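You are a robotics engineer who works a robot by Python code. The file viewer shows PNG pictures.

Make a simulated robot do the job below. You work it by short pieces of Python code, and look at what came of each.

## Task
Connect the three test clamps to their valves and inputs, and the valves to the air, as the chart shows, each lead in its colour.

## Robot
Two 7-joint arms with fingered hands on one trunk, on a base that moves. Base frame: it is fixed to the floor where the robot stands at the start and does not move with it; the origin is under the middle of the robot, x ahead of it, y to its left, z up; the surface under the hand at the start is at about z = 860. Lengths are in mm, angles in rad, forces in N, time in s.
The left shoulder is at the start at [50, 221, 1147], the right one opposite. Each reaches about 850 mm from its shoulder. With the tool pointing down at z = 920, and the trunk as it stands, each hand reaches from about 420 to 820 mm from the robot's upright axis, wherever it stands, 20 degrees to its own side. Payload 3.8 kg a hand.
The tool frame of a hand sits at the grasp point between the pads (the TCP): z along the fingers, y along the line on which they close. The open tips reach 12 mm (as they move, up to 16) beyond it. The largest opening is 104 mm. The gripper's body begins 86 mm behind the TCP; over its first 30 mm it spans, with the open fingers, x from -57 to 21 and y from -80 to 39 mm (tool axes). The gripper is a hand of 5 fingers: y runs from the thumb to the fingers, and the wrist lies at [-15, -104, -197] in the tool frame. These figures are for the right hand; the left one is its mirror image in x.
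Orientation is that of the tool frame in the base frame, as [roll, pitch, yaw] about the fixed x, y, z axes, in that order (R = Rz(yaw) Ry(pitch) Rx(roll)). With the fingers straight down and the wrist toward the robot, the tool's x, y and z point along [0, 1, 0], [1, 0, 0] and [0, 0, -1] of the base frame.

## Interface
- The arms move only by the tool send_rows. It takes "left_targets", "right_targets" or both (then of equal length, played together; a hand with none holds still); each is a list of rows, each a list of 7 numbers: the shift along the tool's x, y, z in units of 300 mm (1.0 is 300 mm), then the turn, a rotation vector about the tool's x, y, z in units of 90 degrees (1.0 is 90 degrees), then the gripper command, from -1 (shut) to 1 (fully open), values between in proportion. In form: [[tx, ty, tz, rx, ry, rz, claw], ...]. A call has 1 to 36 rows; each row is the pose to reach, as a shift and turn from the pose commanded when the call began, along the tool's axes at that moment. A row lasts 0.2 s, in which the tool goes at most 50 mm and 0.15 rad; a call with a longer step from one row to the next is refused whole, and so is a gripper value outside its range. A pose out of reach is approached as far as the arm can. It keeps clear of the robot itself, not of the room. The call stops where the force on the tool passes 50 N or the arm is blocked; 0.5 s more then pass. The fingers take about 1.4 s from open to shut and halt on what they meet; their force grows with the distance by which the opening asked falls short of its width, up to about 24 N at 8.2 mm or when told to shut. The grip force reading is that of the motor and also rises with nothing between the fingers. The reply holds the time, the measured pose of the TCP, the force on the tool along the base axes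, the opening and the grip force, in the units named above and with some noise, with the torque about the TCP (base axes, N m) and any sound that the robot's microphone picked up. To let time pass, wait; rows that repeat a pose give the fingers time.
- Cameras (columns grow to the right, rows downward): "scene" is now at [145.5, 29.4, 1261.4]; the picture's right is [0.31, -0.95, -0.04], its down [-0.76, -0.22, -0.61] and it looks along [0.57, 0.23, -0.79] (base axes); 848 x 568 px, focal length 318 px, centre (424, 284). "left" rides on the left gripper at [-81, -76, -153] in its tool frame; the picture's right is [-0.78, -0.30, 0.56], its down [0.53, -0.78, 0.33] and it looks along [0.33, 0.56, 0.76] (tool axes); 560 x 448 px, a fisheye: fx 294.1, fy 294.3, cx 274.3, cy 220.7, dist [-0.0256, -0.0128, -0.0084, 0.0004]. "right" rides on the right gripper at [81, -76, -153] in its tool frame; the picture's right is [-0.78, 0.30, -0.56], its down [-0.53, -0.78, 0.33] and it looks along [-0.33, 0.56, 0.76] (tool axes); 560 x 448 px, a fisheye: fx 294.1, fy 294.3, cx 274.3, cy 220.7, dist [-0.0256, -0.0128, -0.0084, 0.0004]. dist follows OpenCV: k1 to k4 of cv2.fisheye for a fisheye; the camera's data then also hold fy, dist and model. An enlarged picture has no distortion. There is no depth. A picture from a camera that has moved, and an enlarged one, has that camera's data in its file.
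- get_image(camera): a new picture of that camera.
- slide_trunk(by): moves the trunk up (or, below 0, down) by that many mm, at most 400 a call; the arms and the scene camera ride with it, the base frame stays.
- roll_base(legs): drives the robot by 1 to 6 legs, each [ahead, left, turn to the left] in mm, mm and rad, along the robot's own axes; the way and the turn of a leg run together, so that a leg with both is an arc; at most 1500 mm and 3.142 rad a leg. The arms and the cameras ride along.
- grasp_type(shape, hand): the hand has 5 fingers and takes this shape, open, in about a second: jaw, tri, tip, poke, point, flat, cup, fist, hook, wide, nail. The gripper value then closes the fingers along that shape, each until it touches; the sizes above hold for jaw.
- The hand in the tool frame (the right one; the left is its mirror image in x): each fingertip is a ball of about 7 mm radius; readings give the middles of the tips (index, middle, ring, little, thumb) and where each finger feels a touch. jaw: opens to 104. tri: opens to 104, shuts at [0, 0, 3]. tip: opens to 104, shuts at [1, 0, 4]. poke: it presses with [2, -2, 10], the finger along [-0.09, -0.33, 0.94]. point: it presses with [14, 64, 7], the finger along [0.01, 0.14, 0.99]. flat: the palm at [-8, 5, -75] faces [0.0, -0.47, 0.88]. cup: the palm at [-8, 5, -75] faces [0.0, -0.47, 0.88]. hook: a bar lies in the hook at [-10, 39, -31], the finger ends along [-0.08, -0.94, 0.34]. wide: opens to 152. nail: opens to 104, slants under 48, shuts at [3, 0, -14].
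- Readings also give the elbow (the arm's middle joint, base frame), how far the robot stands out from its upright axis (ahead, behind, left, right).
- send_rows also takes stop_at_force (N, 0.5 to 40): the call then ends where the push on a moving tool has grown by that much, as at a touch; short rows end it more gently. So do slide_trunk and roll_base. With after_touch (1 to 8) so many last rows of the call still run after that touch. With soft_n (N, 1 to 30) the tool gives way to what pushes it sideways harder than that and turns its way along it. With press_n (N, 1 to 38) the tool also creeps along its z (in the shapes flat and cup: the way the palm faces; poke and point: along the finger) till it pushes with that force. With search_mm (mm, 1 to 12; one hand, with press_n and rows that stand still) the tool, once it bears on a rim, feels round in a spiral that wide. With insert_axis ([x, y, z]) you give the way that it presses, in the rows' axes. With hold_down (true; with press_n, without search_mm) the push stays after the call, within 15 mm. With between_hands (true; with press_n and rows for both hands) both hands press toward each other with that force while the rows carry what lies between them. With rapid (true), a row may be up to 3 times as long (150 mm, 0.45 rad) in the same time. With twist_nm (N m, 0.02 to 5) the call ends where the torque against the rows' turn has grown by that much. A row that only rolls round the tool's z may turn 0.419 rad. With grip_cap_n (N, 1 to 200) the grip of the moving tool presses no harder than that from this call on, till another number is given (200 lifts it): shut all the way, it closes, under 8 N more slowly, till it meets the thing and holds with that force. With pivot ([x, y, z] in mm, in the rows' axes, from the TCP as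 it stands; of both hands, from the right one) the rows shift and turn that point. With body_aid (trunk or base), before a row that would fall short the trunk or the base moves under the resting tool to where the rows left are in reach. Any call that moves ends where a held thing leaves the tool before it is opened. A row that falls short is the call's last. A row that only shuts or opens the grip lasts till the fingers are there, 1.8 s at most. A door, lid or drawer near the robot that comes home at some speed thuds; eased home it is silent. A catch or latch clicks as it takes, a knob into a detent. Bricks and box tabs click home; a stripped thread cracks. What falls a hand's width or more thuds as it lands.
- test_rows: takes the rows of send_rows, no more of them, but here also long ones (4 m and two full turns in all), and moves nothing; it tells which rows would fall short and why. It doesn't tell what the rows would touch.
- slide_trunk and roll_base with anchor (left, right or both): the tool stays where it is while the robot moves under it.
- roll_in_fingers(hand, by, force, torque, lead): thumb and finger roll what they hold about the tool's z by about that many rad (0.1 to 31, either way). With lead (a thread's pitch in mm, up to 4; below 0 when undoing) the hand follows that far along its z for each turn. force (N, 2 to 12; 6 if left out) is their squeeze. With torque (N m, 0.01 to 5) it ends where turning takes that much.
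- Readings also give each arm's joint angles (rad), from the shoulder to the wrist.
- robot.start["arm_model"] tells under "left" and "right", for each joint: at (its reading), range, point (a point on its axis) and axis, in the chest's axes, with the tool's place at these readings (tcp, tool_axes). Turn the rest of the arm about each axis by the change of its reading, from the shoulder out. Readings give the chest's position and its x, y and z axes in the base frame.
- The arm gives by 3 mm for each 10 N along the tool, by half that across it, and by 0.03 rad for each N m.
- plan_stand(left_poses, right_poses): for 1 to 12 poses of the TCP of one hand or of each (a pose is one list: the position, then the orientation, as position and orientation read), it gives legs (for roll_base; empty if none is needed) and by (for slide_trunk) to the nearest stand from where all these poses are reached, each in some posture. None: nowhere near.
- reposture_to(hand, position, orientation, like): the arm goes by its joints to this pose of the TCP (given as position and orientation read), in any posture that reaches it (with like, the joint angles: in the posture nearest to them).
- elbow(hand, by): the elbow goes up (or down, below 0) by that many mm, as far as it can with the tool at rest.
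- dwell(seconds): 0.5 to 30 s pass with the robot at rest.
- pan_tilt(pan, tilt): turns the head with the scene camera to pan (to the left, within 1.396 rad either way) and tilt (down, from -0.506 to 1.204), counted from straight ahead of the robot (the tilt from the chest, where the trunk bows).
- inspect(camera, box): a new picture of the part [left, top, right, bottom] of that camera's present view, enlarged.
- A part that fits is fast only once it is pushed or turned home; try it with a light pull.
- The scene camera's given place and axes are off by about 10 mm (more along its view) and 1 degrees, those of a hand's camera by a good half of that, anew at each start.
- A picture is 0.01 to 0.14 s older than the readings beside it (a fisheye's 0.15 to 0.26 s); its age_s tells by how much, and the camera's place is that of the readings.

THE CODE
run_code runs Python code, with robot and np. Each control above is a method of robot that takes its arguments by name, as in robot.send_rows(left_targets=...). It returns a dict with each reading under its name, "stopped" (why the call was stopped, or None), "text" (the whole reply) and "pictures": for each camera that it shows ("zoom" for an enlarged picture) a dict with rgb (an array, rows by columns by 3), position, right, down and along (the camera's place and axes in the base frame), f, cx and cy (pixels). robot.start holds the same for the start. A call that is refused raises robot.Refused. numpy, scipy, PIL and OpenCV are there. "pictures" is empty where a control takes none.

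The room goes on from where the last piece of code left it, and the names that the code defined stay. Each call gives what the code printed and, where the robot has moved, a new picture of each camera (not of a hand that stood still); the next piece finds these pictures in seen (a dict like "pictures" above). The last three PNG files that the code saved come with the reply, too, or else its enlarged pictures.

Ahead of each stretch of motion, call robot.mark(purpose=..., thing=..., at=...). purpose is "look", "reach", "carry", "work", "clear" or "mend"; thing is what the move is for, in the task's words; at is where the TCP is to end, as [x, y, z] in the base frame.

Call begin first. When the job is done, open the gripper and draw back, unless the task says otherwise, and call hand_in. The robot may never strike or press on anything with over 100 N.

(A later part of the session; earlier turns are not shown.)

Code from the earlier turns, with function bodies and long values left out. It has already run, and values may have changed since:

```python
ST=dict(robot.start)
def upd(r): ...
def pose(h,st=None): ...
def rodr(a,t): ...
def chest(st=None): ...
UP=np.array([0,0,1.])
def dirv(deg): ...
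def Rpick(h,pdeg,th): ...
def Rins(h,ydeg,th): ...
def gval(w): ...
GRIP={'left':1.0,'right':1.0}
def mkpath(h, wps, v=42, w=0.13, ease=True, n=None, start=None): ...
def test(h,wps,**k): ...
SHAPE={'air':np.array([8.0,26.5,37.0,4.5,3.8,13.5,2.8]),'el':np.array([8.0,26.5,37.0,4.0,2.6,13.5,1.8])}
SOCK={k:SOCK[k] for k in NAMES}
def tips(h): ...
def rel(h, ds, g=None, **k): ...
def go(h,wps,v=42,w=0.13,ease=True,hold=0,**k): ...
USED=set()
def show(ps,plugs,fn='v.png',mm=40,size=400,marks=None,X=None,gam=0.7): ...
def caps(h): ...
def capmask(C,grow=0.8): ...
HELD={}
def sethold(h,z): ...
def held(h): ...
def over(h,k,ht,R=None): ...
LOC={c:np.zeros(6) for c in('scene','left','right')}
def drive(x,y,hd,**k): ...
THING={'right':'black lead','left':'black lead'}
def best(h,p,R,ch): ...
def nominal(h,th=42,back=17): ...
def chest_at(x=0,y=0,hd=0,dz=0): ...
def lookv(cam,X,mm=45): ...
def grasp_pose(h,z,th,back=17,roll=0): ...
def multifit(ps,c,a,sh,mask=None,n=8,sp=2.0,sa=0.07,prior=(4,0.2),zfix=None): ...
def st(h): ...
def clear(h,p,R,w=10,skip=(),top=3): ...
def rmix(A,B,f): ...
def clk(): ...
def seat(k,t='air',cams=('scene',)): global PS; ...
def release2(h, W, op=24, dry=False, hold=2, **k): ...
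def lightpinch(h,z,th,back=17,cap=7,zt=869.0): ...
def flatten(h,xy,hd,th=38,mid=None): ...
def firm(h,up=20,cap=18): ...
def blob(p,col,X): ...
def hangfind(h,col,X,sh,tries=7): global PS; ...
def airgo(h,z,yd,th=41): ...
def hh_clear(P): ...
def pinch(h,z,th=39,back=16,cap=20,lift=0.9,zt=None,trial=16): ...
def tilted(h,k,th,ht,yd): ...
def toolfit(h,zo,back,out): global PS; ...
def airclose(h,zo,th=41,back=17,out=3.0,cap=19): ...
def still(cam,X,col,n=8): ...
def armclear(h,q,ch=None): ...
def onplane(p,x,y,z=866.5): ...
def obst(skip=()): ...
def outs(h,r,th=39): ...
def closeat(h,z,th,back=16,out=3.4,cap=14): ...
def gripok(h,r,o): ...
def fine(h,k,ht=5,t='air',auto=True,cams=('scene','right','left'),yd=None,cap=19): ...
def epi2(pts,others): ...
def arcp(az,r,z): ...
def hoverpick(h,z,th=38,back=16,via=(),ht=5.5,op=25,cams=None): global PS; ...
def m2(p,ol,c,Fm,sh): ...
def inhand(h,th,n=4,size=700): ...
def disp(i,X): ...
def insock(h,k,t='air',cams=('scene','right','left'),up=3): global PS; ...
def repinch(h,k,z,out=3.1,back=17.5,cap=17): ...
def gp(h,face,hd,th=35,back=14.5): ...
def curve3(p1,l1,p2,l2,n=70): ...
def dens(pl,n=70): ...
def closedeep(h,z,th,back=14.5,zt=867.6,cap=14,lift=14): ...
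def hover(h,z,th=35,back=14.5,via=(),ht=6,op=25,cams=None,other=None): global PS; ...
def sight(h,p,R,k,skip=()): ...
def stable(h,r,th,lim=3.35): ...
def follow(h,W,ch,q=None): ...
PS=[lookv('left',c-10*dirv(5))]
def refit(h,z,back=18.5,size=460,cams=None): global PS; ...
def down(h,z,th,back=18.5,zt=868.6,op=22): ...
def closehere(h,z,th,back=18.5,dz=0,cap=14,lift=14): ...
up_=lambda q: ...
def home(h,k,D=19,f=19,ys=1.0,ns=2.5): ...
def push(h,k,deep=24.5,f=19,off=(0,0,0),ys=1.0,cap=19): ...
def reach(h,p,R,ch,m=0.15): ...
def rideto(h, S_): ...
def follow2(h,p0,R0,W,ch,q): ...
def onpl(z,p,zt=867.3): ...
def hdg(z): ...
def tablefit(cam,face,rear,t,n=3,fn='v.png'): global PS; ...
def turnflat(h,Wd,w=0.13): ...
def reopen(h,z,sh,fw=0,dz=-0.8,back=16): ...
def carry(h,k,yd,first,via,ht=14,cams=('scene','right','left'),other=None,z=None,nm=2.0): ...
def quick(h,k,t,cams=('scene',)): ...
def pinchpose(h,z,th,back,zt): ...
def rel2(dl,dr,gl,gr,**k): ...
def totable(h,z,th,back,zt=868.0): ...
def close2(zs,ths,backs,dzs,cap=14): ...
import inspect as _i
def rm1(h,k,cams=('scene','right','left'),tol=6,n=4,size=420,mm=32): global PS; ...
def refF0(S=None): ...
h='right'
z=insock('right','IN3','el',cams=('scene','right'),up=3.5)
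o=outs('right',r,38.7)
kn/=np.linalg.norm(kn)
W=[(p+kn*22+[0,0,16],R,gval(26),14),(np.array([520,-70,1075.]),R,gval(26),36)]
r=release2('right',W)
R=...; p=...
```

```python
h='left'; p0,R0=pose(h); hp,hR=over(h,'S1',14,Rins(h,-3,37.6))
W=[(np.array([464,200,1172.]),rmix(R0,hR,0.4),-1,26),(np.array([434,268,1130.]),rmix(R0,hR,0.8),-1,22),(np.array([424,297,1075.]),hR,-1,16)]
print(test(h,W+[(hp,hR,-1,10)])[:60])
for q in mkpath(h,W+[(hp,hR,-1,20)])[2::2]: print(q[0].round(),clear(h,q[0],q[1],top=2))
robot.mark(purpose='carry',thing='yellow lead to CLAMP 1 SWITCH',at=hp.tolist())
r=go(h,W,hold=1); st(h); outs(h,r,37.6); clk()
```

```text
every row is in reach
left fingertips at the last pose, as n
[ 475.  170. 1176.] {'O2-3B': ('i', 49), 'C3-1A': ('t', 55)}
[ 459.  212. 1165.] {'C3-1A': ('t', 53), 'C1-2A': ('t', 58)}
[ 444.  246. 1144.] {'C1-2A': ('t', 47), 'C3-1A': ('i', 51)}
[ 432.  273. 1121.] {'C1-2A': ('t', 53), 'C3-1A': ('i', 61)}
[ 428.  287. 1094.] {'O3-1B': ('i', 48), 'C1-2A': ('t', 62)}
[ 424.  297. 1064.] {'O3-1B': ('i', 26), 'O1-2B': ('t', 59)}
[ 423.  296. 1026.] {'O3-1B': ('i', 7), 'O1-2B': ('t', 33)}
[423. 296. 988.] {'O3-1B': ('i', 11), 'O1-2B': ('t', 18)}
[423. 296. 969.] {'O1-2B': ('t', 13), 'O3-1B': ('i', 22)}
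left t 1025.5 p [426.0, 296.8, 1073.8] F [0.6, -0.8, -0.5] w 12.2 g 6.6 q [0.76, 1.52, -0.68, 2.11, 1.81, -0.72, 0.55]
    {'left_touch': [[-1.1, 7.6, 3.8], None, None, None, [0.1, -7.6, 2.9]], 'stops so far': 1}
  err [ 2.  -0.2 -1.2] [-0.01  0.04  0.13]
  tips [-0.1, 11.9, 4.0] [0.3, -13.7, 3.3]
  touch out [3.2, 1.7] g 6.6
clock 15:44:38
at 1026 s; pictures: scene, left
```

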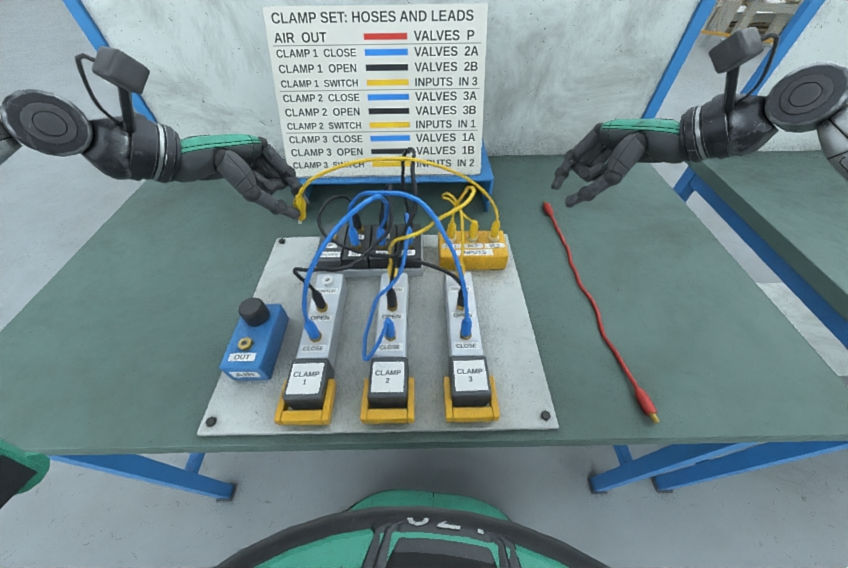

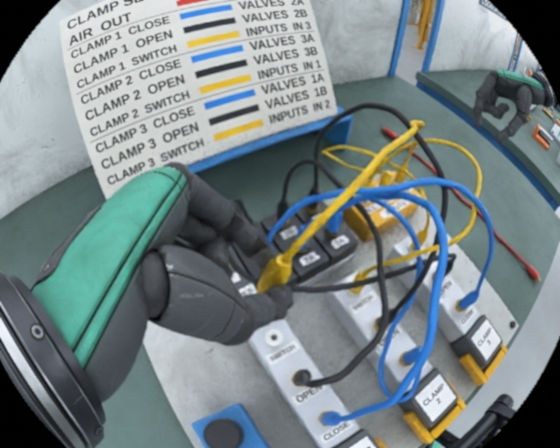

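```python
r=go(h,[(hp+[0,2,45],hR,-1,14),(hp+[0,2,8],hR,-1,8)],hold=2); st(h); outs(h,r,37.6)
z=rm1('left','S1',cams=('scene','left','right')); clk()
```

```text
left t 1028.2 p [419.7, 298.1, 977.3] F [0.3, -0.1, -0.3] w 12.1 g 6.4 q [0.6, 1.49, -0.8, 2.07, 1.76, -0.51, 0.4]
    {'left_touch': [[-1.0, 8.5, 3.9], None, None, None, [-0.3, -8.7, 3.6]], 'stops so far': 1}
  err [-3.06  0.26  0.61] [-0.18  0.05 -0.39]
  tips [-0.1, 11.9, 4.0] [0.3, -13.7, 3.3]
  touch out [3.2, 2.4] g 6.4
scene hole off [0.56] [0.01]
right no hole
scores [(16, 0.0), (0, 4.3), (-2, 2.3), (-4, 4.6)]
tool face [14.21 -2.1  19.53] axis [ 0.75 -0.05  0.66] | base axis [-0.02  0.18 -0.98] fit [(50, 0.14), (43, 0.13), (98, 0.21)] tip - socket [-5.52  7.48 22.27]
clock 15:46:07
at 1029 s; pictures: scene, left, v.png
```

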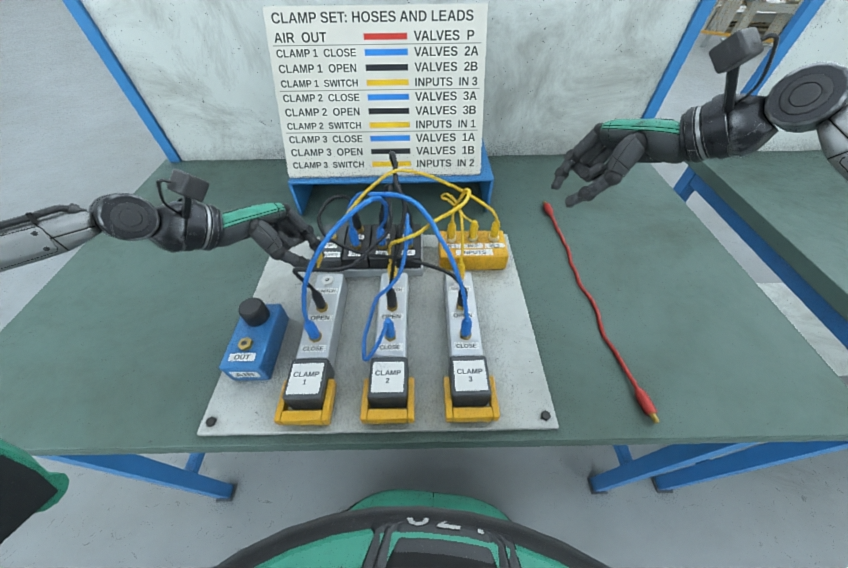

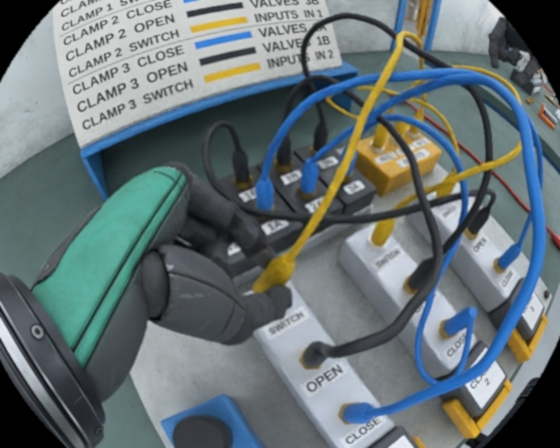

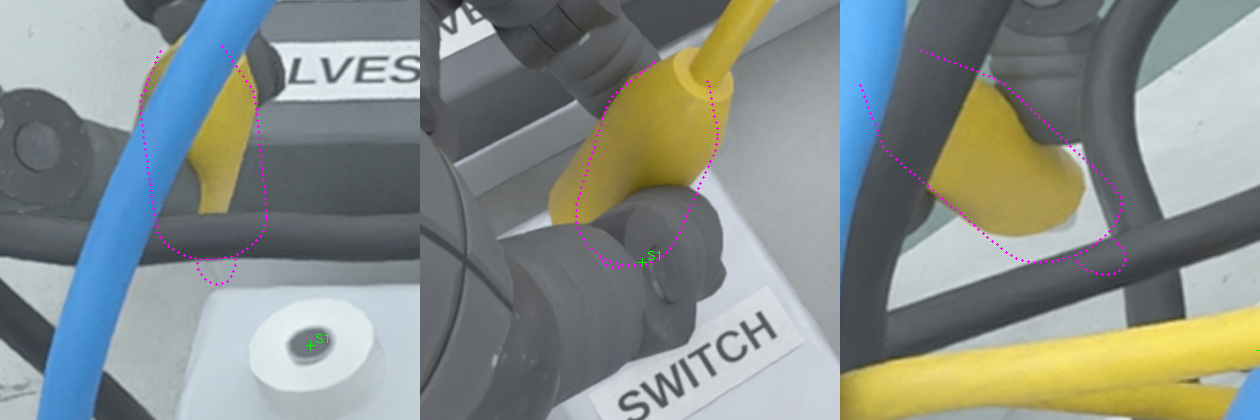

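```python
h='left'; p,R=pose(h); f=np.array(ST['left_fingertips'])[[0,4]].mean(0); res=[]
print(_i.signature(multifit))
for th in (55,65,75):
    at=np.array([np.sin(np.radians(th)),0,np.cos(np.radians(th))]); ct=np.array([0,0,4.])+at*20
    z=multifit(PS,p+R@ct,R@at,SHAPE['el'],mask=capmask(caps(h)),n=3); res.append(z); print(th,R.T@(z[0]-p),R.T@z[1],z[1],z[3])
z=max(res,key=lambda z:sum(n for n,e in z[3] if e is not None and e<0.16))
show(PS,[z[:3]],fn='v.png',X=z[0]-2*z[1],size=420,mm=32,marks={'S1':SOCK['S1']}); print(z[0]+13*z[1]-SOCK['S1']); clk()
```

```text
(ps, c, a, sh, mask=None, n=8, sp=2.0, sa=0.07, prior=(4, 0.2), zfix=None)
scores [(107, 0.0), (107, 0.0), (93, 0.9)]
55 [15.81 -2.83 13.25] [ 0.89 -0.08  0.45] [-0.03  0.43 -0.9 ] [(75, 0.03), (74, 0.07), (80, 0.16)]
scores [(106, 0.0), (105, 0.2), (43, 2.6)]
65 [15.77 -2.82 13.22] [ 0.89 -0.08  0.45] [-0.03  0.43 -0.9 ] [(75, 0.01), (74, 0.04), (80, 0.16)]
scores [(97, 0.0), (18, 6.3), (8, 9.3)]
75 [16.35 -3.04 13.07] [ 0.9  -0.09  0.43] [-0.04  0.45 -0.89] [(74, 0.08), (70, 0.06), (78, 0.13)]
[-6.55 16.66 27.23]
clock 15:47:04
at 1029 s; pictures: v.png
```

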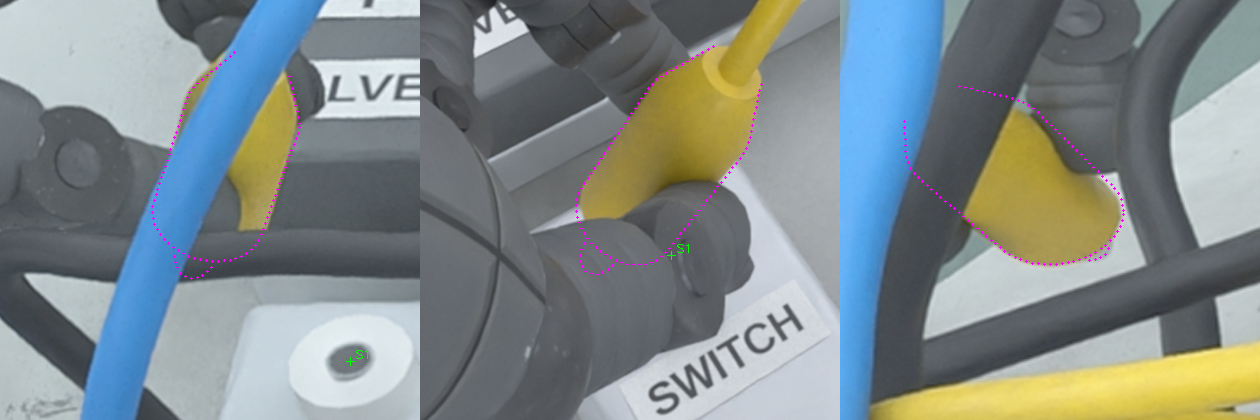

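```python
z=res[1]; sethold(h,z)
def tipover(h,k,ht,R):
    c,a,sh=HELD[h]; return SOCK[k]+[0,0,ht+2.8]-R@(c+(sh[5]-2.8)*a)
p,R=pose(h); R1=rodr(R[:,1],np.radians(-10))@R; a1=R1@HELD[h][1]
if a1[2]>(R@HELD[h][1])[2]: R1=rodr(R[:,1],np.radians(10))@R; a1=R1@HELD[h][1]
p1=tipover(h,'S1',5,R1); print(a1,p1,clear(h,p1-[0,0,22],R1,top=5),test(h,[(p1,R1,-1,8)])[:30])
robot.mark(purpose='carry',thing='yellow lead to CLAMP 1 SWITCH',at=p1.tolist())
r=go(h,[(p1+[0,0,9],R1,-1,8),(p1,R1,-1,5)],w=0.06,hold=2); st(h); outs(h,r,60)
z=rm1('left','S1',cams=('scene','left','right')); c,a,sh=held(h); print('ball-socket',c+10.2*a-SOCK['S1']); clk()
```

```text
[-0.04  0.27 -0.96] [426.07 288.7  956.31] {'nutS1': ('t', 7), 'O1-2B': ('t', 12), 'O1': ('t', 14), 'nutO1': ('t', 26), 'KNOB': ('t', 39)} every row is in reach
left fin
left t 1034.9 p [427.6, 289.1, 956.2] F [1.2, -1.0, 0.8] w 12.1 g 6.7 q [0.51, 1.4, -0.78, 1.95, 2.09, -0.46, 0.1]
    {'left_touch': [[-1.2, 8.3, 4.5], None, None, None, [0.1, -8.2, 3.5]], 'stops so far': 1}
  err [ 1.53  0.4  -0.11] [0.31 0.03 0.28]
  tips [-0.1, 11.9, 4.0] [0.3, -13.7, 3.3]
  touch out [4.5, 3.0] g 6.7
scene hole off [0.38] [0.]
right no hole
scores [(113, 0.0), (113, 0.1), (110, 0.6), (101, 0.7)]
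tool face [16.53 -3.44 10.16] axis [ 0.95 -0.09  0.3 ] | base axis [-0.05  0.43 -0.9 ] fit [(69, 0.12), (77, 0.05), (77, 0.12)] tip - socket [0.78 6.11 7.26]
ball-socket [0.92 4.92 9.79]
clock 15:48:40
at 1036 s; pictures: scene, left, v.png
```

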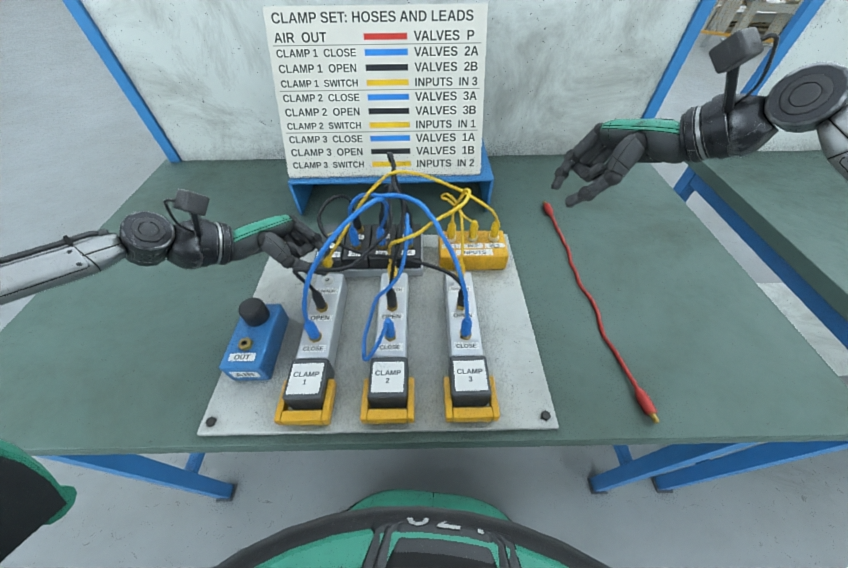

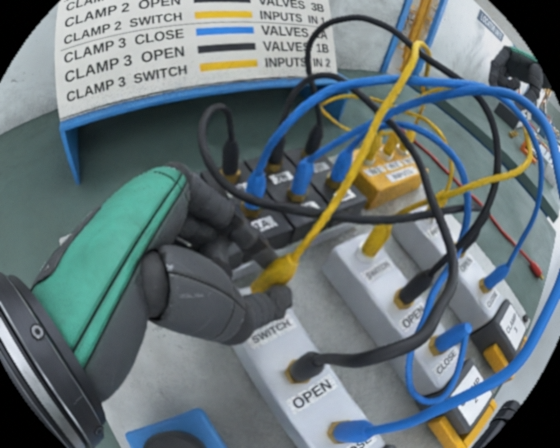

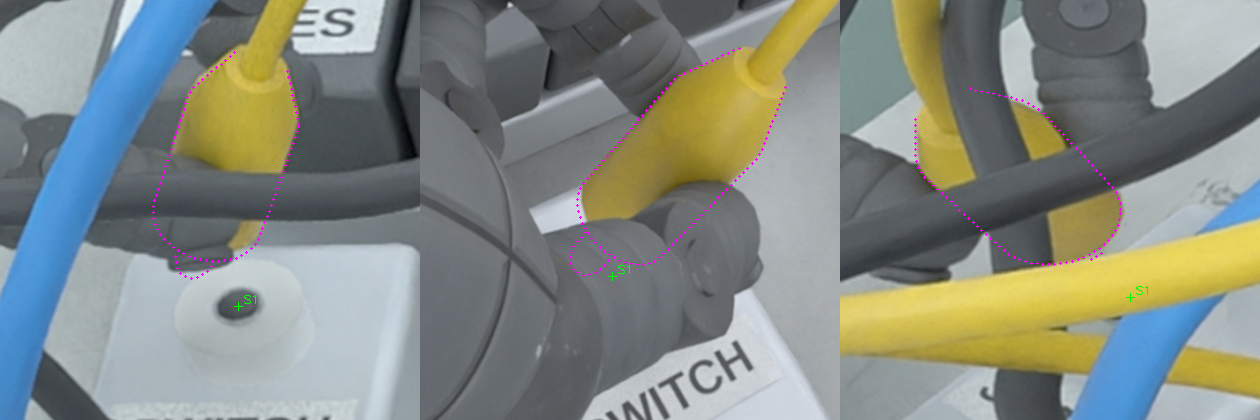

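```python
c,a,sh=held(h); e=c+10.2*a-SOCK['S1']; d=np.array([-e[0],-e[1]-0.3,0])
robot.mark(purpose='work',thing='yellow lead into CLAMP 1 SWITCH',at=(pose(h)[0]+d-[0,0,11]).tolist())
r=rel(h,[d*0.6,d-[0,0,1.5],d-[0,0,3.5],d-[0,0,5],d-[0,0,6.5],d-[0,0,8],d-[0,0,9.5],d-[0,0,11]],stop_at_force=3); st(h); outs(h,r,70)
c,a,sh=held(h); print('ball-socket by reading',c+10.2*a-SOCK['S1'])
PS=[q for q in [lookv(c_,c-6*a,45) for c_ in ('scene','left')] if q is not None]
z=multifit(PS,c,a,sh,mask=capmask(caps(h)),n=3); print('axis',z[1],'ball-socket',z[0]+10.2*z[1]-SOCK['S1'],z[3]); show(PS,[z[:3]],fn='v.png',X=z[0]-2*z[1],size=480,mm=30,marks={'S1':SOCK['S1']}); clk()
```

```text
left t 1038.7 p [426.4, 283.8, 945.5] F [0.5, -0.5, 3.5] w 13.6 g 11.5 q [0.5, 1.38, -0.8, 1.95, 2.07, -0.44, 0.1]
    {'left_touch': [[-2.0, 8.0, 4.2], None, None, None, [-1.2, -8.7, 3.5]], 'stops so far': 1}
  tips [-0.1, 11.9, 4.0] [-1.2, -12.8, 2.2]
  touch out [4.6, 3.7] g 11.5
ball-socket by reading [-0.23 -0.43 -0.93]
scores [(90, 0.0), (90, 0.4), (90, 0.0)]
axis [-0.09  0.45 -0.89] ball-socket [-0.75 -0.77  1.21] [(69, 0.01), (82, 0.07)]
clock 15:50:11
at 1039 s; pictures: scene, left, v.png
```

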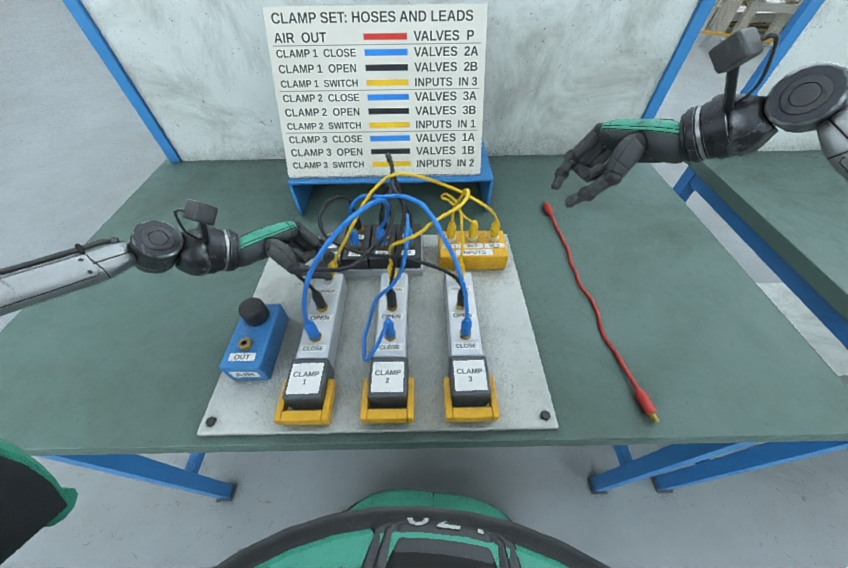

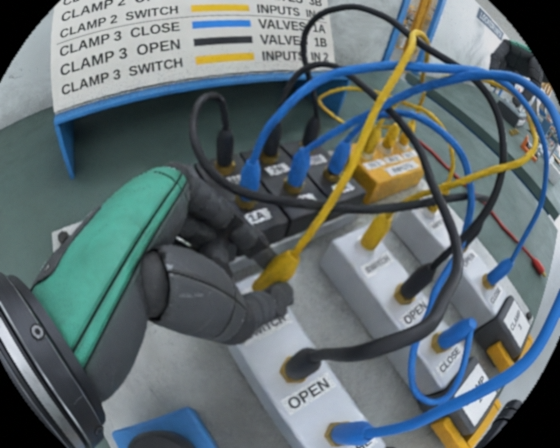

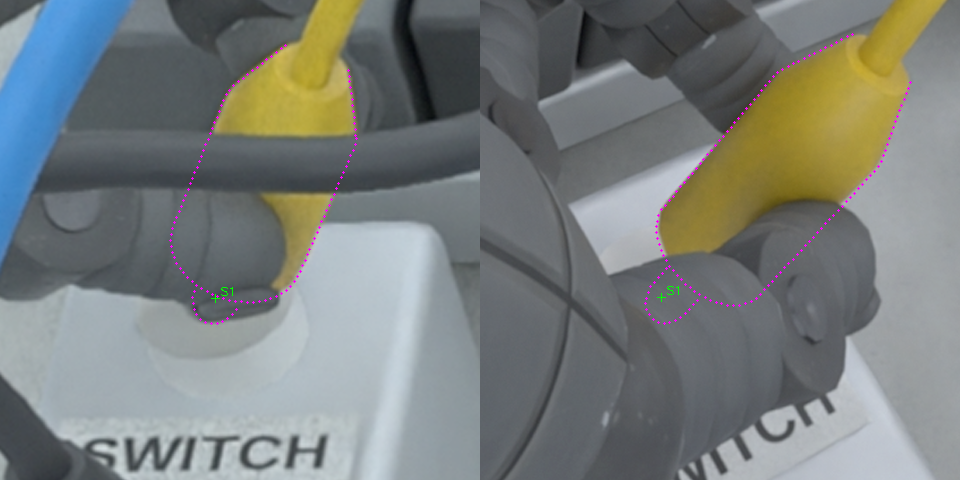

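```python
D=np.array([-2.0,13.0,0]); rows=[D*s+[0,0,dz] for s,dz in ((0.15,0.2),(0.32,0.3),(0.5,0.2),(0.68,-0.2),(0.85,-0.8),(1,-1.6),(1,-2.6))]
r=rel(h,rows,stop_at_force=6); st(h); outs(h,r,50)
p,R=pose(h); f=tips(h).mean(0); c0=f+[0,0,-17]
PS=[q for q in [lookv(c_,c0+[0,0,6],45) for c_ in ('scene','left')] if q is not None]
z=multifit(PS,c0,-UP,sh,mask=capmask(caps(h)),n=4,sa=0.12); print('axis',z[1],'ball-socket',z[0]+10.2*z[1]-SOCK['S1'],z[3],'tips-face',tips(h)-z[0]); show(PS,[z[:3]],fn='v.png',X=z[0]-2*z[1],size=480,mm=30,marks={'S1':SOCK['S1']}); clk()
```

```text
left t 1041.2 p [425.0, 295.9, 944.1] F [-0.1, -2.1, 5.7] w 12.0 g 13.7 q [0.46, 1.4, -0.77, 1.92, 2.16, -0.45, 0.0]
    {'left_touch': [[-3.8, 8.6, 4.5], None, None, None, [-2.2, -8.1, 3.5]], 'stops so far': 1}
  tips [-3.7, 11.5, 3.4] [-1.2, -12.8, 2.2]
  touch out [5.9, 4.1] g 13.7
scores [(85, 0.0), (85, 0.2), (85, 0.2), (13, 4.7)]
axis [-0.02  0.06 -1.  ] ball-socket [-0.88 -0.3  -0.89] [(86, 0.02), (71, 0.06)] tips-face [[ 13.49  -1.23  17.48]
 [-10.59   2.67  15.81]]
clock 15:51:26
at 1041 s; pictures: scene, left, v.png
```

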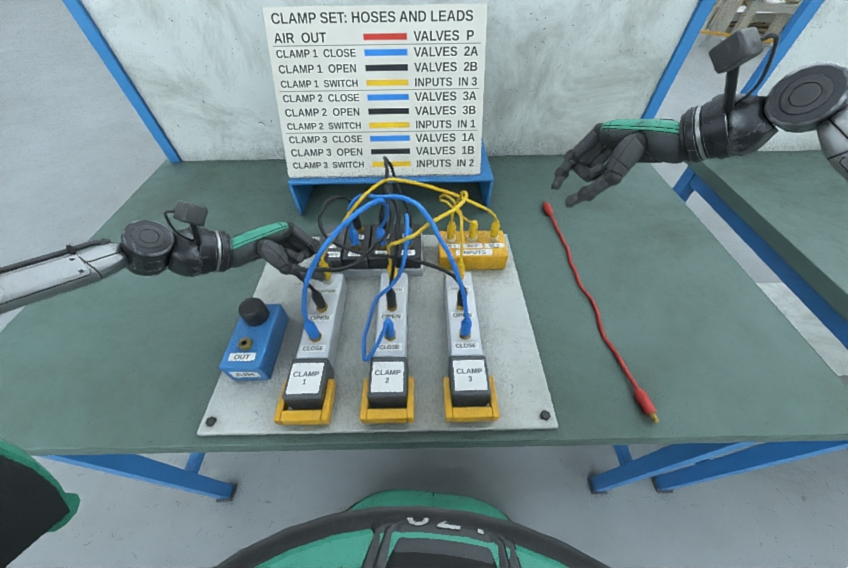

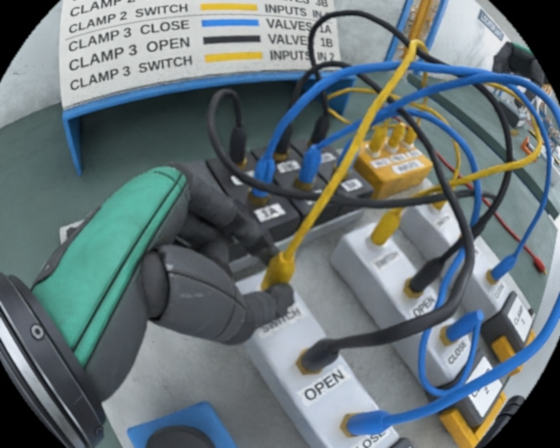

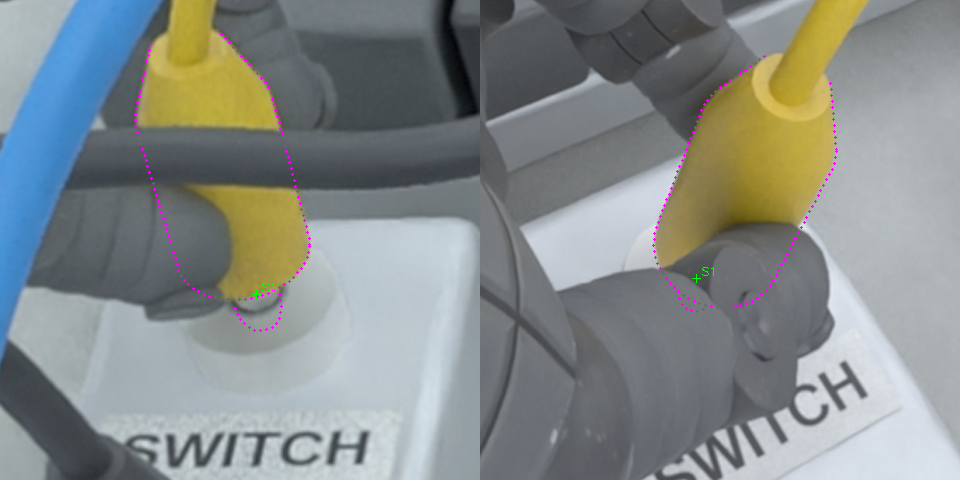

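```python
sethold(h,z); r=home(h,'S1',D=16,f=15,ys=0.6,ns=1.0); seat('S1','el',cams=('scene','left')); print('S1' in USED); clk()
```

```text
left t 1043.2 p [422.9, 298.8, 932.2] F [1.7, 0.0, 10.7] w 13.5 g 14.0 q [0.43, 1.38, -0.76, 1.9, 2.18, -0.44, -0.05]
    {'left_touch': [[-4.4, 7.5, 4.2], None, None, None, [-5.3, -7.3, 2.8]], 'stops so far': 1}
  tip-socket by reading [ -2.92   2.71 -15.59] HEARD None
  tips [-3.7, 11.5, 3.4] [-3.1, -11.7, 2.4]
left t 1044.5 p [424.9, 298.6, 927.2] F [-0.9, 2.5, 14.2] w 13.9 g 14.2 q [0.42, 1.36, -0.76, 1.89, 2.18, -0.44, -0.06]
    {'left_touch': [[-3.9, 7.5, 4.8], None, None, None, [-4.0, -7.7, 3.4]], 'heard': 'snap', 'stops so far': 1}
  more: HEARD snap
  tips [-3.8, 10.9, 4.3] [-2.5, -12.5, 2.0]
True
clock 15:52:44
at 1045 s; pictures: scene, left, v.png
```

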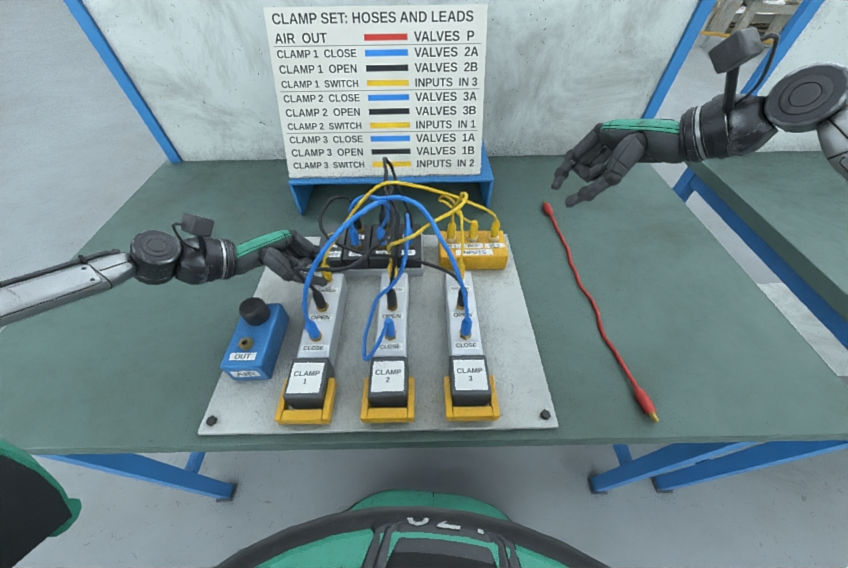

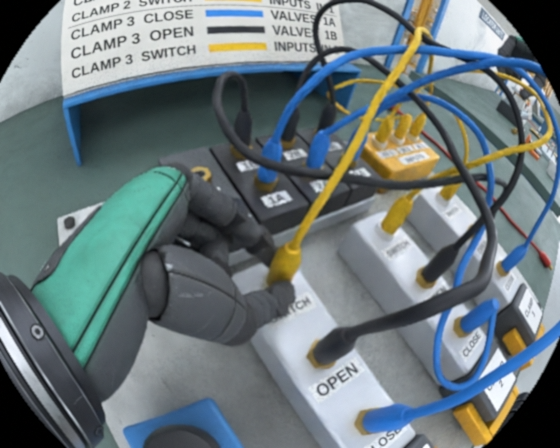

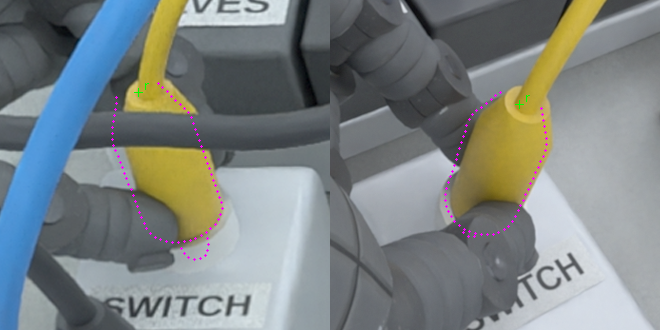

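```python
print(chest()[0], ST['robot x, y, heading'])
HL,HR=HELD['left'],HELD['right']
HELD['left']=nominal('left',37,17)+(SHAPE['air'],); HELD['right']=nominal('right',37,17)+(SHAPE['air'],)
for yd in (-60,-45,-30,-15,0,15):
    p,R=over('right','OUT',-12,Rins('right',yd,37)); print('OUT',yd,p.round(),clear('right',p,R,top=4))
for yd in (-20,0,20,40):
    p,R=over('left','P',-12,Rins('left',yd,37)); print('P',yd,p.round(),clear('left',p,R,top=4))
HELD['left'],HELD['right']=HL,HR; clk()
```

```text
[ -21.1   47.  1223.8] [-14.1, 45.6, 0.078]
OUT -60 [280. 366. 942.] {'nutOUT': ('t', 11), 'KNOB': ('i', 34), 'C1': ('i', 47), 'C1-2A': ('i', 49)}
OUT -45 [281. 365. 942.] {'nutOUT': ('t', 11), 'KNOB': ('i', 31), 'C1': ('i', 45), 'C1-2A': ('i', 47)}
OUT -30 [282. 365. 942.] {'nutOUT': ('t', 11), 'KNOB': ('i', 28), 'C1-2A': ('p', 42), 'C1': ('k', 43)}
OUT -15 [283. 364. 942.] {'nutOUT': ('t', 11), 'KNOB': ('i', 25), 'C1-2A': ('k', 25), 'C1': ('k', 31)}
OUT 0 [284. 364. 942.] {'C1-2A': ('p', 6), 'nutOUT': ('t', 11), 'C1': ('k', 16), 'KNOB': ('i', 20)}
OUT 15 [284. 365. 942.] {'C1-2A': ('p', -4), 'nutOUT': ('t', 11), 'C1': ('k', 12), 'KNOB': ('i', 16)}
P -20 [529. 327. 943.] {'nutP': ('t', 10), '1B': ('i', 28), 'O3-1B': ('i', 32), 'nut1B': ('i', 35)}
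P 0 [528. 327. 943.] {'nutP': ('t', 10), '1B': ('i', 34), 'nut1B': ('i', 39), '1A': ('t', 40)}
P 20 [526. 327. 943.] {'nutP': ('t', 10), '1A': ('t', 35), '1B': ('i', 39), 'nut1A': ('t', 40)}
P 40 [524. 326. 943.] {'nutP': ('t', 10), 'O3-1B': ('t', 27), '1A': ('t', 29), 'C3-1A': ('t', 35)}
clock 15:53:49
at 1045 s; pictures: none, as the robot has not moved
```

```python
import time as _t; t0=_t.time()
HL,HR=HELD['left'],HELD['right']
HELD['left']=nominal('left',37,17)+(SHAPE['air'],); HELD['right']=nominal('right',37,17)+(SHAPE['air'],)
for (x,y,hd) in ((-40,400,0),(-100,450,0),(-60,520,-15),(-130,400,0),(-100,520,-20)):
    for dz in (45,100):
        ch=chest_at(x,y,hd,dz); o=[]
        for yd in (-45,-25):
            p,R=over('right','OUT',-12,Rins('right',yd,37)); o.append(round(best('right',p,R,ch)[0],2))
        for yd in (-15,10):
            p,R=over('left','P',-12,Rins('left',yd,37)); o.append(round(best('left',p,R,ch)[0],2))
        print(x,y,hd,dz,o,round(_t.time()-t0))
HELD['left'],HELD['right']=HL,HR; clk()
```

```text
-40 400 0 45 [-1, -1, np.float64(0.87), np.float64(0.82)] 0
-40 400 0 100 [np.float64(0.06), -1, np.float64(0.81), np.float64(0.82)] 1
-100 450 0 45 [-1, -1, np.float64(0.57), np.float64(0.61)] 1
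-100 450 0 100 [np.float64(0.1), np.float64(0.08), np.float64(0.47), np.float64(0.55)] 1
-60 520 -15 45 [-1, -1, np.float64(0.89), np.float64(0.84)] 2
-60 520 -15 100 [np.float64(0.07), np.float64(0.11), np.float64(0.82), np.float64(0.78)] 2
-130 400 0 45 [np.float64(0.12), np.float64(0.07), np.float64(0.61), np.float64(0.69)] 2
-130 400 0 100 [np.float64(0.26), np.float64(0.22), np.float64(0.46), np.float64(0.62)] 3
-100 520 -20 45 [np.float64(0.1), np.float64(0.15), np.float64(0.96), np.float64(0.93)] 3
-100 520 -20 100 [np.float64(0.24), np.float64(0.29), np.float64(0.88), np.float64(0.86)] 3
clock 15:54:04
at 1045 s; pictures: none, as the robot has not moved
```

```python
zN=tablefit('scene',(652,415),(636,388),'air')
hd=hdg(zN); print(hd)
for (x,y,h_,dz) in ((0,-100,0,100),(-14,-60,0,100),(-14,-20,-10,100),(-14,45,-20,100),(-14,45,4.5,100),(-14,45,-20,45),(0,-100,0,45),(-40,-150,0,45),(-60,-200,0,45),(-60,-200,0,100)):
    ch=chest_at(x,y,h_,dz); o=[]
    for hh,th in ((hd,80),(hd+40,70),(hd+75,60)):
        R=Rpick('right',hh,th); b=best('right',np.r_[(zN[0]-12*zN[1])[:2],873],R,ch); o.append((round(float(b[0]),2),None if b[2] is None else b[2].round().tolist()))
    print(x,y,h_,dz,o)
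clk()
```

```text
scores [(193, 0.0), (193, 0.1), (175, 1.1)]
face [ 296.55 -229.77  867.3 ] deg -162.7 [(204, 0.0)]
-162.65372552034435
0 -100 0 100 [(0.12, [297.0, -416.0, 1216.0]), (0.3, [307.0, -391.0, 1249.0]), (0.21, [297.0, -415.0, 1213.0])]
-14 -60 0 100 [(0.21, [270.0, -410.0, 1226.0]), (0.3, [277.0, -398.0, 1245.0]), (0.22, [260.0, -425.0, 1214.0])]
-14 -20 -10 100 [(0.3, [220.0, -393.0, 1238.0]), (0.34, [214.0, -403.0, 1237.0]), (0.26, [108.0, -456.0, 1111.0])]
-14 45 -20 100 [(0.37, [152.0, -363.0, 1242.0]), (0.36, [138.0, -378.0, 1243.0]), (0.32, [98.0, -409.0, 1220.0])]
-14 45 4.5 100 [(0.29, [219.0, -392.0, 1239.0]), (0.17, [143.0, -423.0, 1157.0]), (0.07, [172.0, -424.0, 1223.0])]
-14 45 -20 45 [(0.3, [157.0, -378.0, 1222.0]), (0.3, [142.0, -392.0, 1223.0]), (0.15, [103.0, -423.0, 1199.0])]
0 -100 0 45 [(0.1, [296.0, -315.0, 1336.0]), (0.22, [312.0, -347.0, 1298.0]), (0.1, [310.0, -428.0, 1178.0])]
-40 -150 0 45 [(0.2, [267.0, -342.0, 1312.0]), (0.3, [287.0, -401.0, 1239.0]), (0.3, [287.0, -406.0, 1233.0])]
-60 -200 0 45 [(0.23, [260.0, -381.0, 1268.0]), (0.32, [255.0, -373.0, 1280.0]), (0.31, [271.0, -417.0, 1223.0])]
-60 -200 0 100 [(0.25, [249.0, -365.0, 1286.0]), (0.33, [255.0, -403.0, 1240.0]), (0.35, [255.0, -414.0, 1234.0])]
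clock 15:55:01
at 1045 s; pictures: v.png
```

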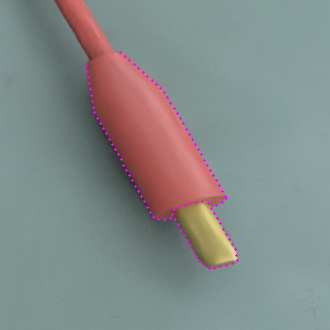

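```python
res=[]; t0=_t.time()
for x in (-20,20,60):
  for y in (-120,-190,-260):
    for h_ in (-10,-20,-30):
      for dz in (100,):
        if x>65-0.183*(y+75): continue
        ch=chest_at(x,y,h_,dz)
        b1=best('right',np.r_[(zN[0]-12*zN[1])[:2],873],Rpick('right',hd,80),ch)
        if b1[0]<0.15: continue
        b2=best('right',[505,-450,871],Rpick('right',-82,37.5),ch)
        b3=best('left',[748,-126,870],Rpick('left',18,36.5),ch)
        res.append((round(float(min(b1[0],b2[0],b3[0])),2),x,y,h_,dz,[round(float(b[0]),2) for b in (b1,b2,b3)],None if b3[2] is None else b3[2].round().tolist()))
for q in sorted(res,reverse=True)[:14]: print(q)
print(_t.time()-t0)
```

```text
(0.3, -20, -120, -20, 100, [0.3, 0.69, 0.92], [346.0, 118.0, 1142.0])
(0.21, -20, -120, -30, 100, [0.21, 0.51, 0.99], [375.0, 141.0, 1152.0])
(0.21, -20, -190, -10, 100, [0.21, 0.57, 0.72], [311.0, 63.0, 1144.0])
(0.2, 60, -120, -30, 100, [0.2, 0.62, 0.89], [444.0, 181.0, 1165.0])
(0.2, 20, -120, -20, 100, [0.2, 0.66, 0.93], [381.0, 151.0, 1145.0])
(0.2, 20, -120, -30, 100, [0.2, 0.63, 0.95], [409.0, 164.0, 1159.0])
(0.17, 20, -120, -10, 100, [0.17, 0.6, 0.76], [350.0, 124.0, 1140.0])
(0.17, -20, -190, -20, 100, [0.17, 0.59, 1.01], [335.0, 101.0, 1144.0])
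(0.15, 20, -190, -20, 100, [0.15, 0.57, 1.0], [363.0, 132.0, 1148.0])
(-1.0, -20, -120, -10, 100, [0.24, 0.68, -1.0], None)
4.632284164428711
at 1045 s; pictures: none, as the robot has not moved
```

```python
h='left'; p,R=pose(h); kn=-R[:,2]*[1,1,0]; kn/=np.linalg.norm(kn)
Rg=Rpick('left',18+19.5,40)
W=[(p+kn*20+[0,0,14],R,gval(25),12),(p+kn*62+[8,0,70],rmix(R,Rg,0.1),gval(25),30),(np.array([470,395,1100.]),rmix(R,Rg,0.5),gval(25),40),(np.array([470,375,1175.]),Rg,gval(25),40)]
print(test(h,W)[:200]); print(follow(h,W,chest()))
for q in mkpath(h,W)[::2]: print(q[0].round(),clear(h,q[0],q[1],w=25,top=2,skip=('S1',)))
print(best('left',[748,-126,870],Rpick('left',18,36.5),chest_at(85,-320,-15,100)),best('right',[505,-450,871],Rpick('right',-82,37.5),chest_at(85,-320,-15,100)))
```

```text
every row is in reach
left fingertips at the last pose, as now bent (base frame): [[478.0, 365.0, 1162.0], [438.0, 351.0, 1211.0], [442.0, 356.0, 1229.0], [445.0, 360.0, 1241.0], [463.0, 384.0, 1164.0
(0.27, array([ 0.95,  1.39, -0.54,  2.25,  1.09, -1.07, -0.43]))
[425. 304. 931.] {'O1': ('t', 18), 'O1-2B': ('t', 20)}
[427. 327. 952.] {'KNOB': ('t', 27), 'O1-2B': ('t', 40)}
[435. 361. 998.] {'O3-1B': ('i', 54), 'KNOB': ('t', 64)}
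[ 447.  373. 1034.] {'O3-1B': ('i', 55), 'KNOB': ('t', 98)}
[ 459.  385. 1069.] {'O3-1B': ('i', 71), 'C3-1A': ('i', 121)}
[ 470.  394. 1103.] {'O3-1B': ('i', 94), 'C3-1A': ('i', 141)}
[ 470.  389. 1123.] {'O3-1B': ('i', 105), 'C3-1A': ('i', 142)}
[ 470.  383. 1144.] {'O3-1B': ('i', 118), 'C3-1A': ('i', 139)}
[ 470.  378. 1165.] {'O3-1B': ('i', 132), 'C3-1A': ('i', 138)}
[ 470.  375. 1175.] {'C3-1A': ('i', 138), 'O3-1B': ('i', 140)}
(np.float64(0.9541165699923835), array([ 0.96,  1.13, -1.48,  1.56, -0.23, -0.28,  0.51]), array([ 347.2 ,  100.9 , 1163.76])) (np.float64(0.319763056134998), array([ 1.5 , -0.04, -2.22,  1.63,  0.57, -1.69,  1.28]), array([ 336.06, -577.54, 1201.49]))
at 1045 s; pictures: scene
```

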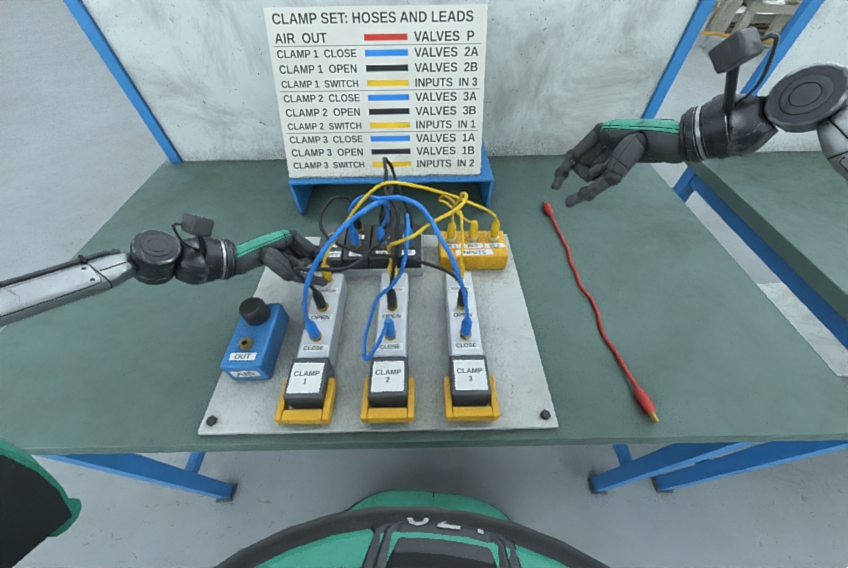

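```python
r=release2('left',W); print(ST['left_elbow'],ST['right_elbow'])
THING['left']=THING['right']='red lead'
seat('S1','el'); clk()
```

```text
left t 1050.0 p [471.5, 374.6, 1176.1] F [-0.6, 0.9, 0.6] w 25.4 g 0.1 q [0.99, 1.38, -0.56, 2.24, 1.11, -1.08, -0.44]
    {'stops so far': 1}
[55.8, 558.8, 1197.6] [198.9, -390.1, 1113.6]
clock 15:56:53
at 1050 s; pictures: scene, left, v.png
```

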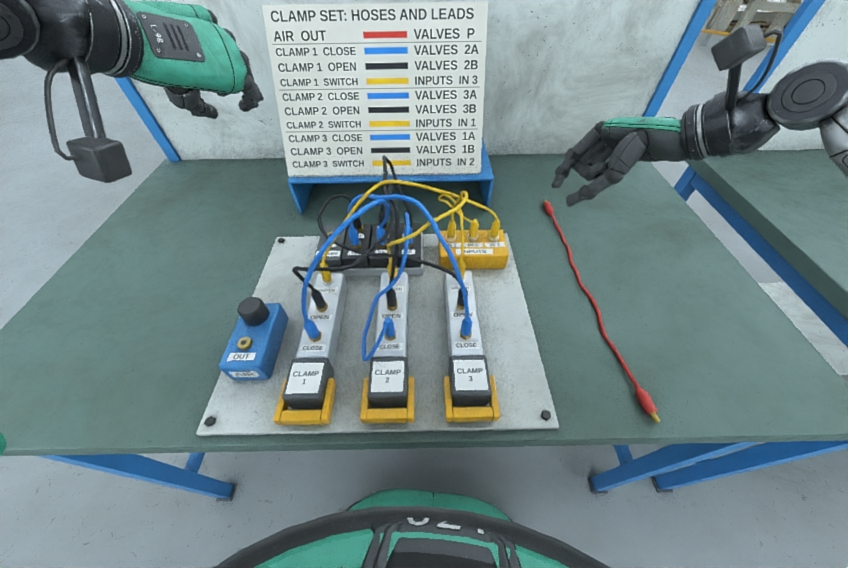

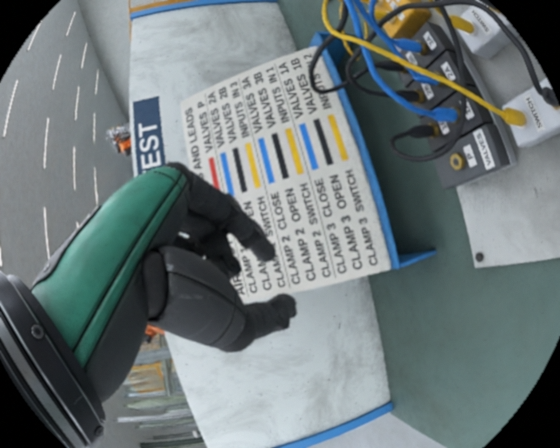

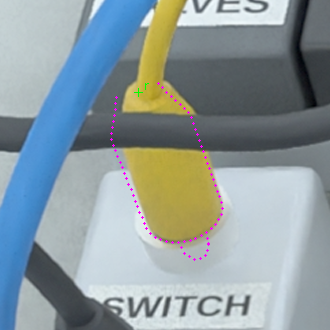

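```python
robot.mark(purpose='reach',thing='red lead',at=[308,-226,873])
r=upd(robot.slide_trunk(by=33)); print(r['stopped'],chest()[0],pose('left')[0],ST['left_elbow'])
r=drive(-25,-130,-20); print(pose('left')[0],pose('right')[0],ST['left_elbow'],ST['right_elbow'],chest()[0]); clk()
```

```text
None [ -25.8   46.4 1256. ] [ 472.9  373.7 1208.1] [58.1, 556.0, 1209.6]
base [-19.0, -125.2, -0.36] took 1.8 None None
[ 553.6  -28.1 1208.4] [ 410.  -450.8 1108. ] [254.2, 304.6, 1212.4] [-2.8, -591.8, 1117.0] [ -35.7 -116.8 1258.4]
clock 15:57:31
at 1053 s; pictures: scene, right, left
```

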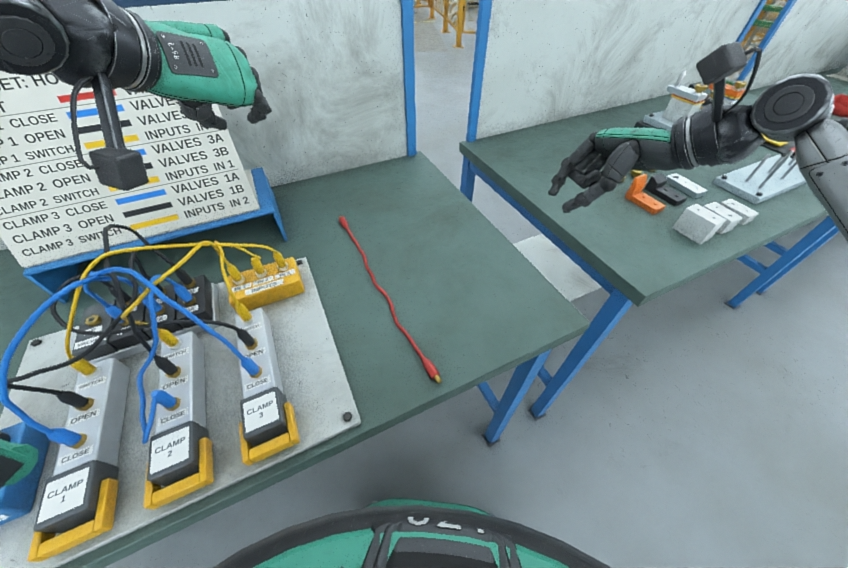

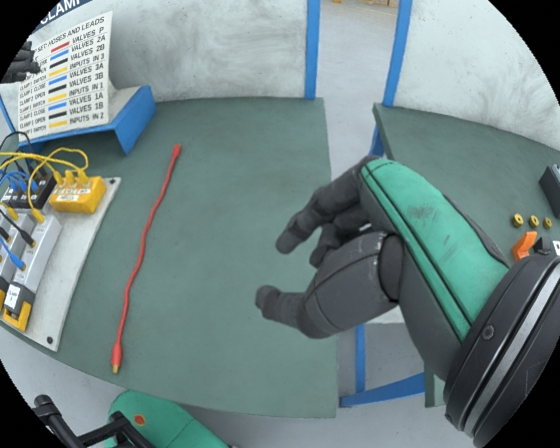

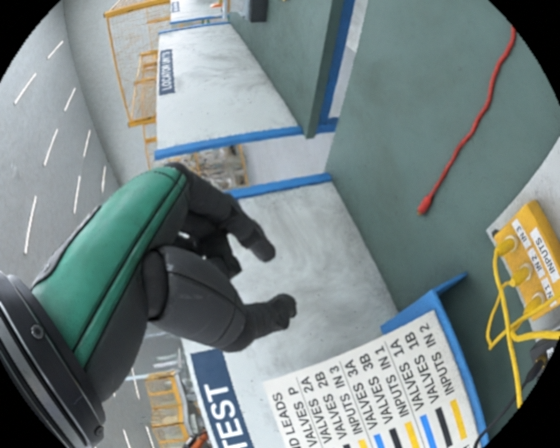

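```python
LOC['scene']=np.zeros(6); LOC['right']=np.zeros(6)
zF=tablefit('scene',(341,217),(347,229),'air',fn='f.png')
zN=tablefit('scene',(436,377),(425,360),'air')
h='right'; hd=hdg(zN); zz=(np.r_[zN[0][:2],867.3],dirv(hd),zN[2]); tg,Rg,g=grasp_pose(h,zz,80,12); p0,R0=pose(h)
via=[(np.array([385,-340,1040.]),rmix(R0,Rg,0.55),gval(25),40),(tg+[8,-10,95],rmix(R0,Rg,0.97),gval(25),36)]
W=via+[(tg+[0,0,45],Rg,gval(25),28),(tg+[0,0,6],Rg,gval(25),10)]
print(tg,test(h,W)[:250]); print(follow(h,W,chest())); print('cam',tg+Rg@np.array([88,-91,-162]),'wrist',tg+Rg@np.array([-15,-104,-197]),clear(h,tg,Rg,w=25)); clk()
```

```text
scores [(38, 0.0), (36, 0.3), (28, 0.9)]
face [ 773.57 -115.61  867.3 ] deg 16.7 [(86, 0.02)]
scores [(163, 0.0), (161, 0.7), (157, 1.0)]
face [ 296.62 -229.52  867.3 ] deg -162.4 [(177, 0.0)]
[ 308.11 -225.88  871.05] every row is in reach
right fingertips at the last pose, as now bent (base frame): [[313.0, -248.0, 874.0], [305.0, -225.0, 926.0], [291.0, -227.0, 937.0], [281.0, -229.0, 945.0], [300.0, -209.0, 875.0]]
(0.03, array([ 1.41,  0.01, -1.92,  1.64,  1.13, -1.88,  2.55]))
cam [ 390.07 -104.47 1015.31] wrist [ 295.24 -120.86 1067.66] {'C3-1A': ('c', 136), 'C3': ('c', 141), 'O3': ('c', 148)}
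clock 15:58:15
at 1053 s; pictures: scene, f.png, v.png
```

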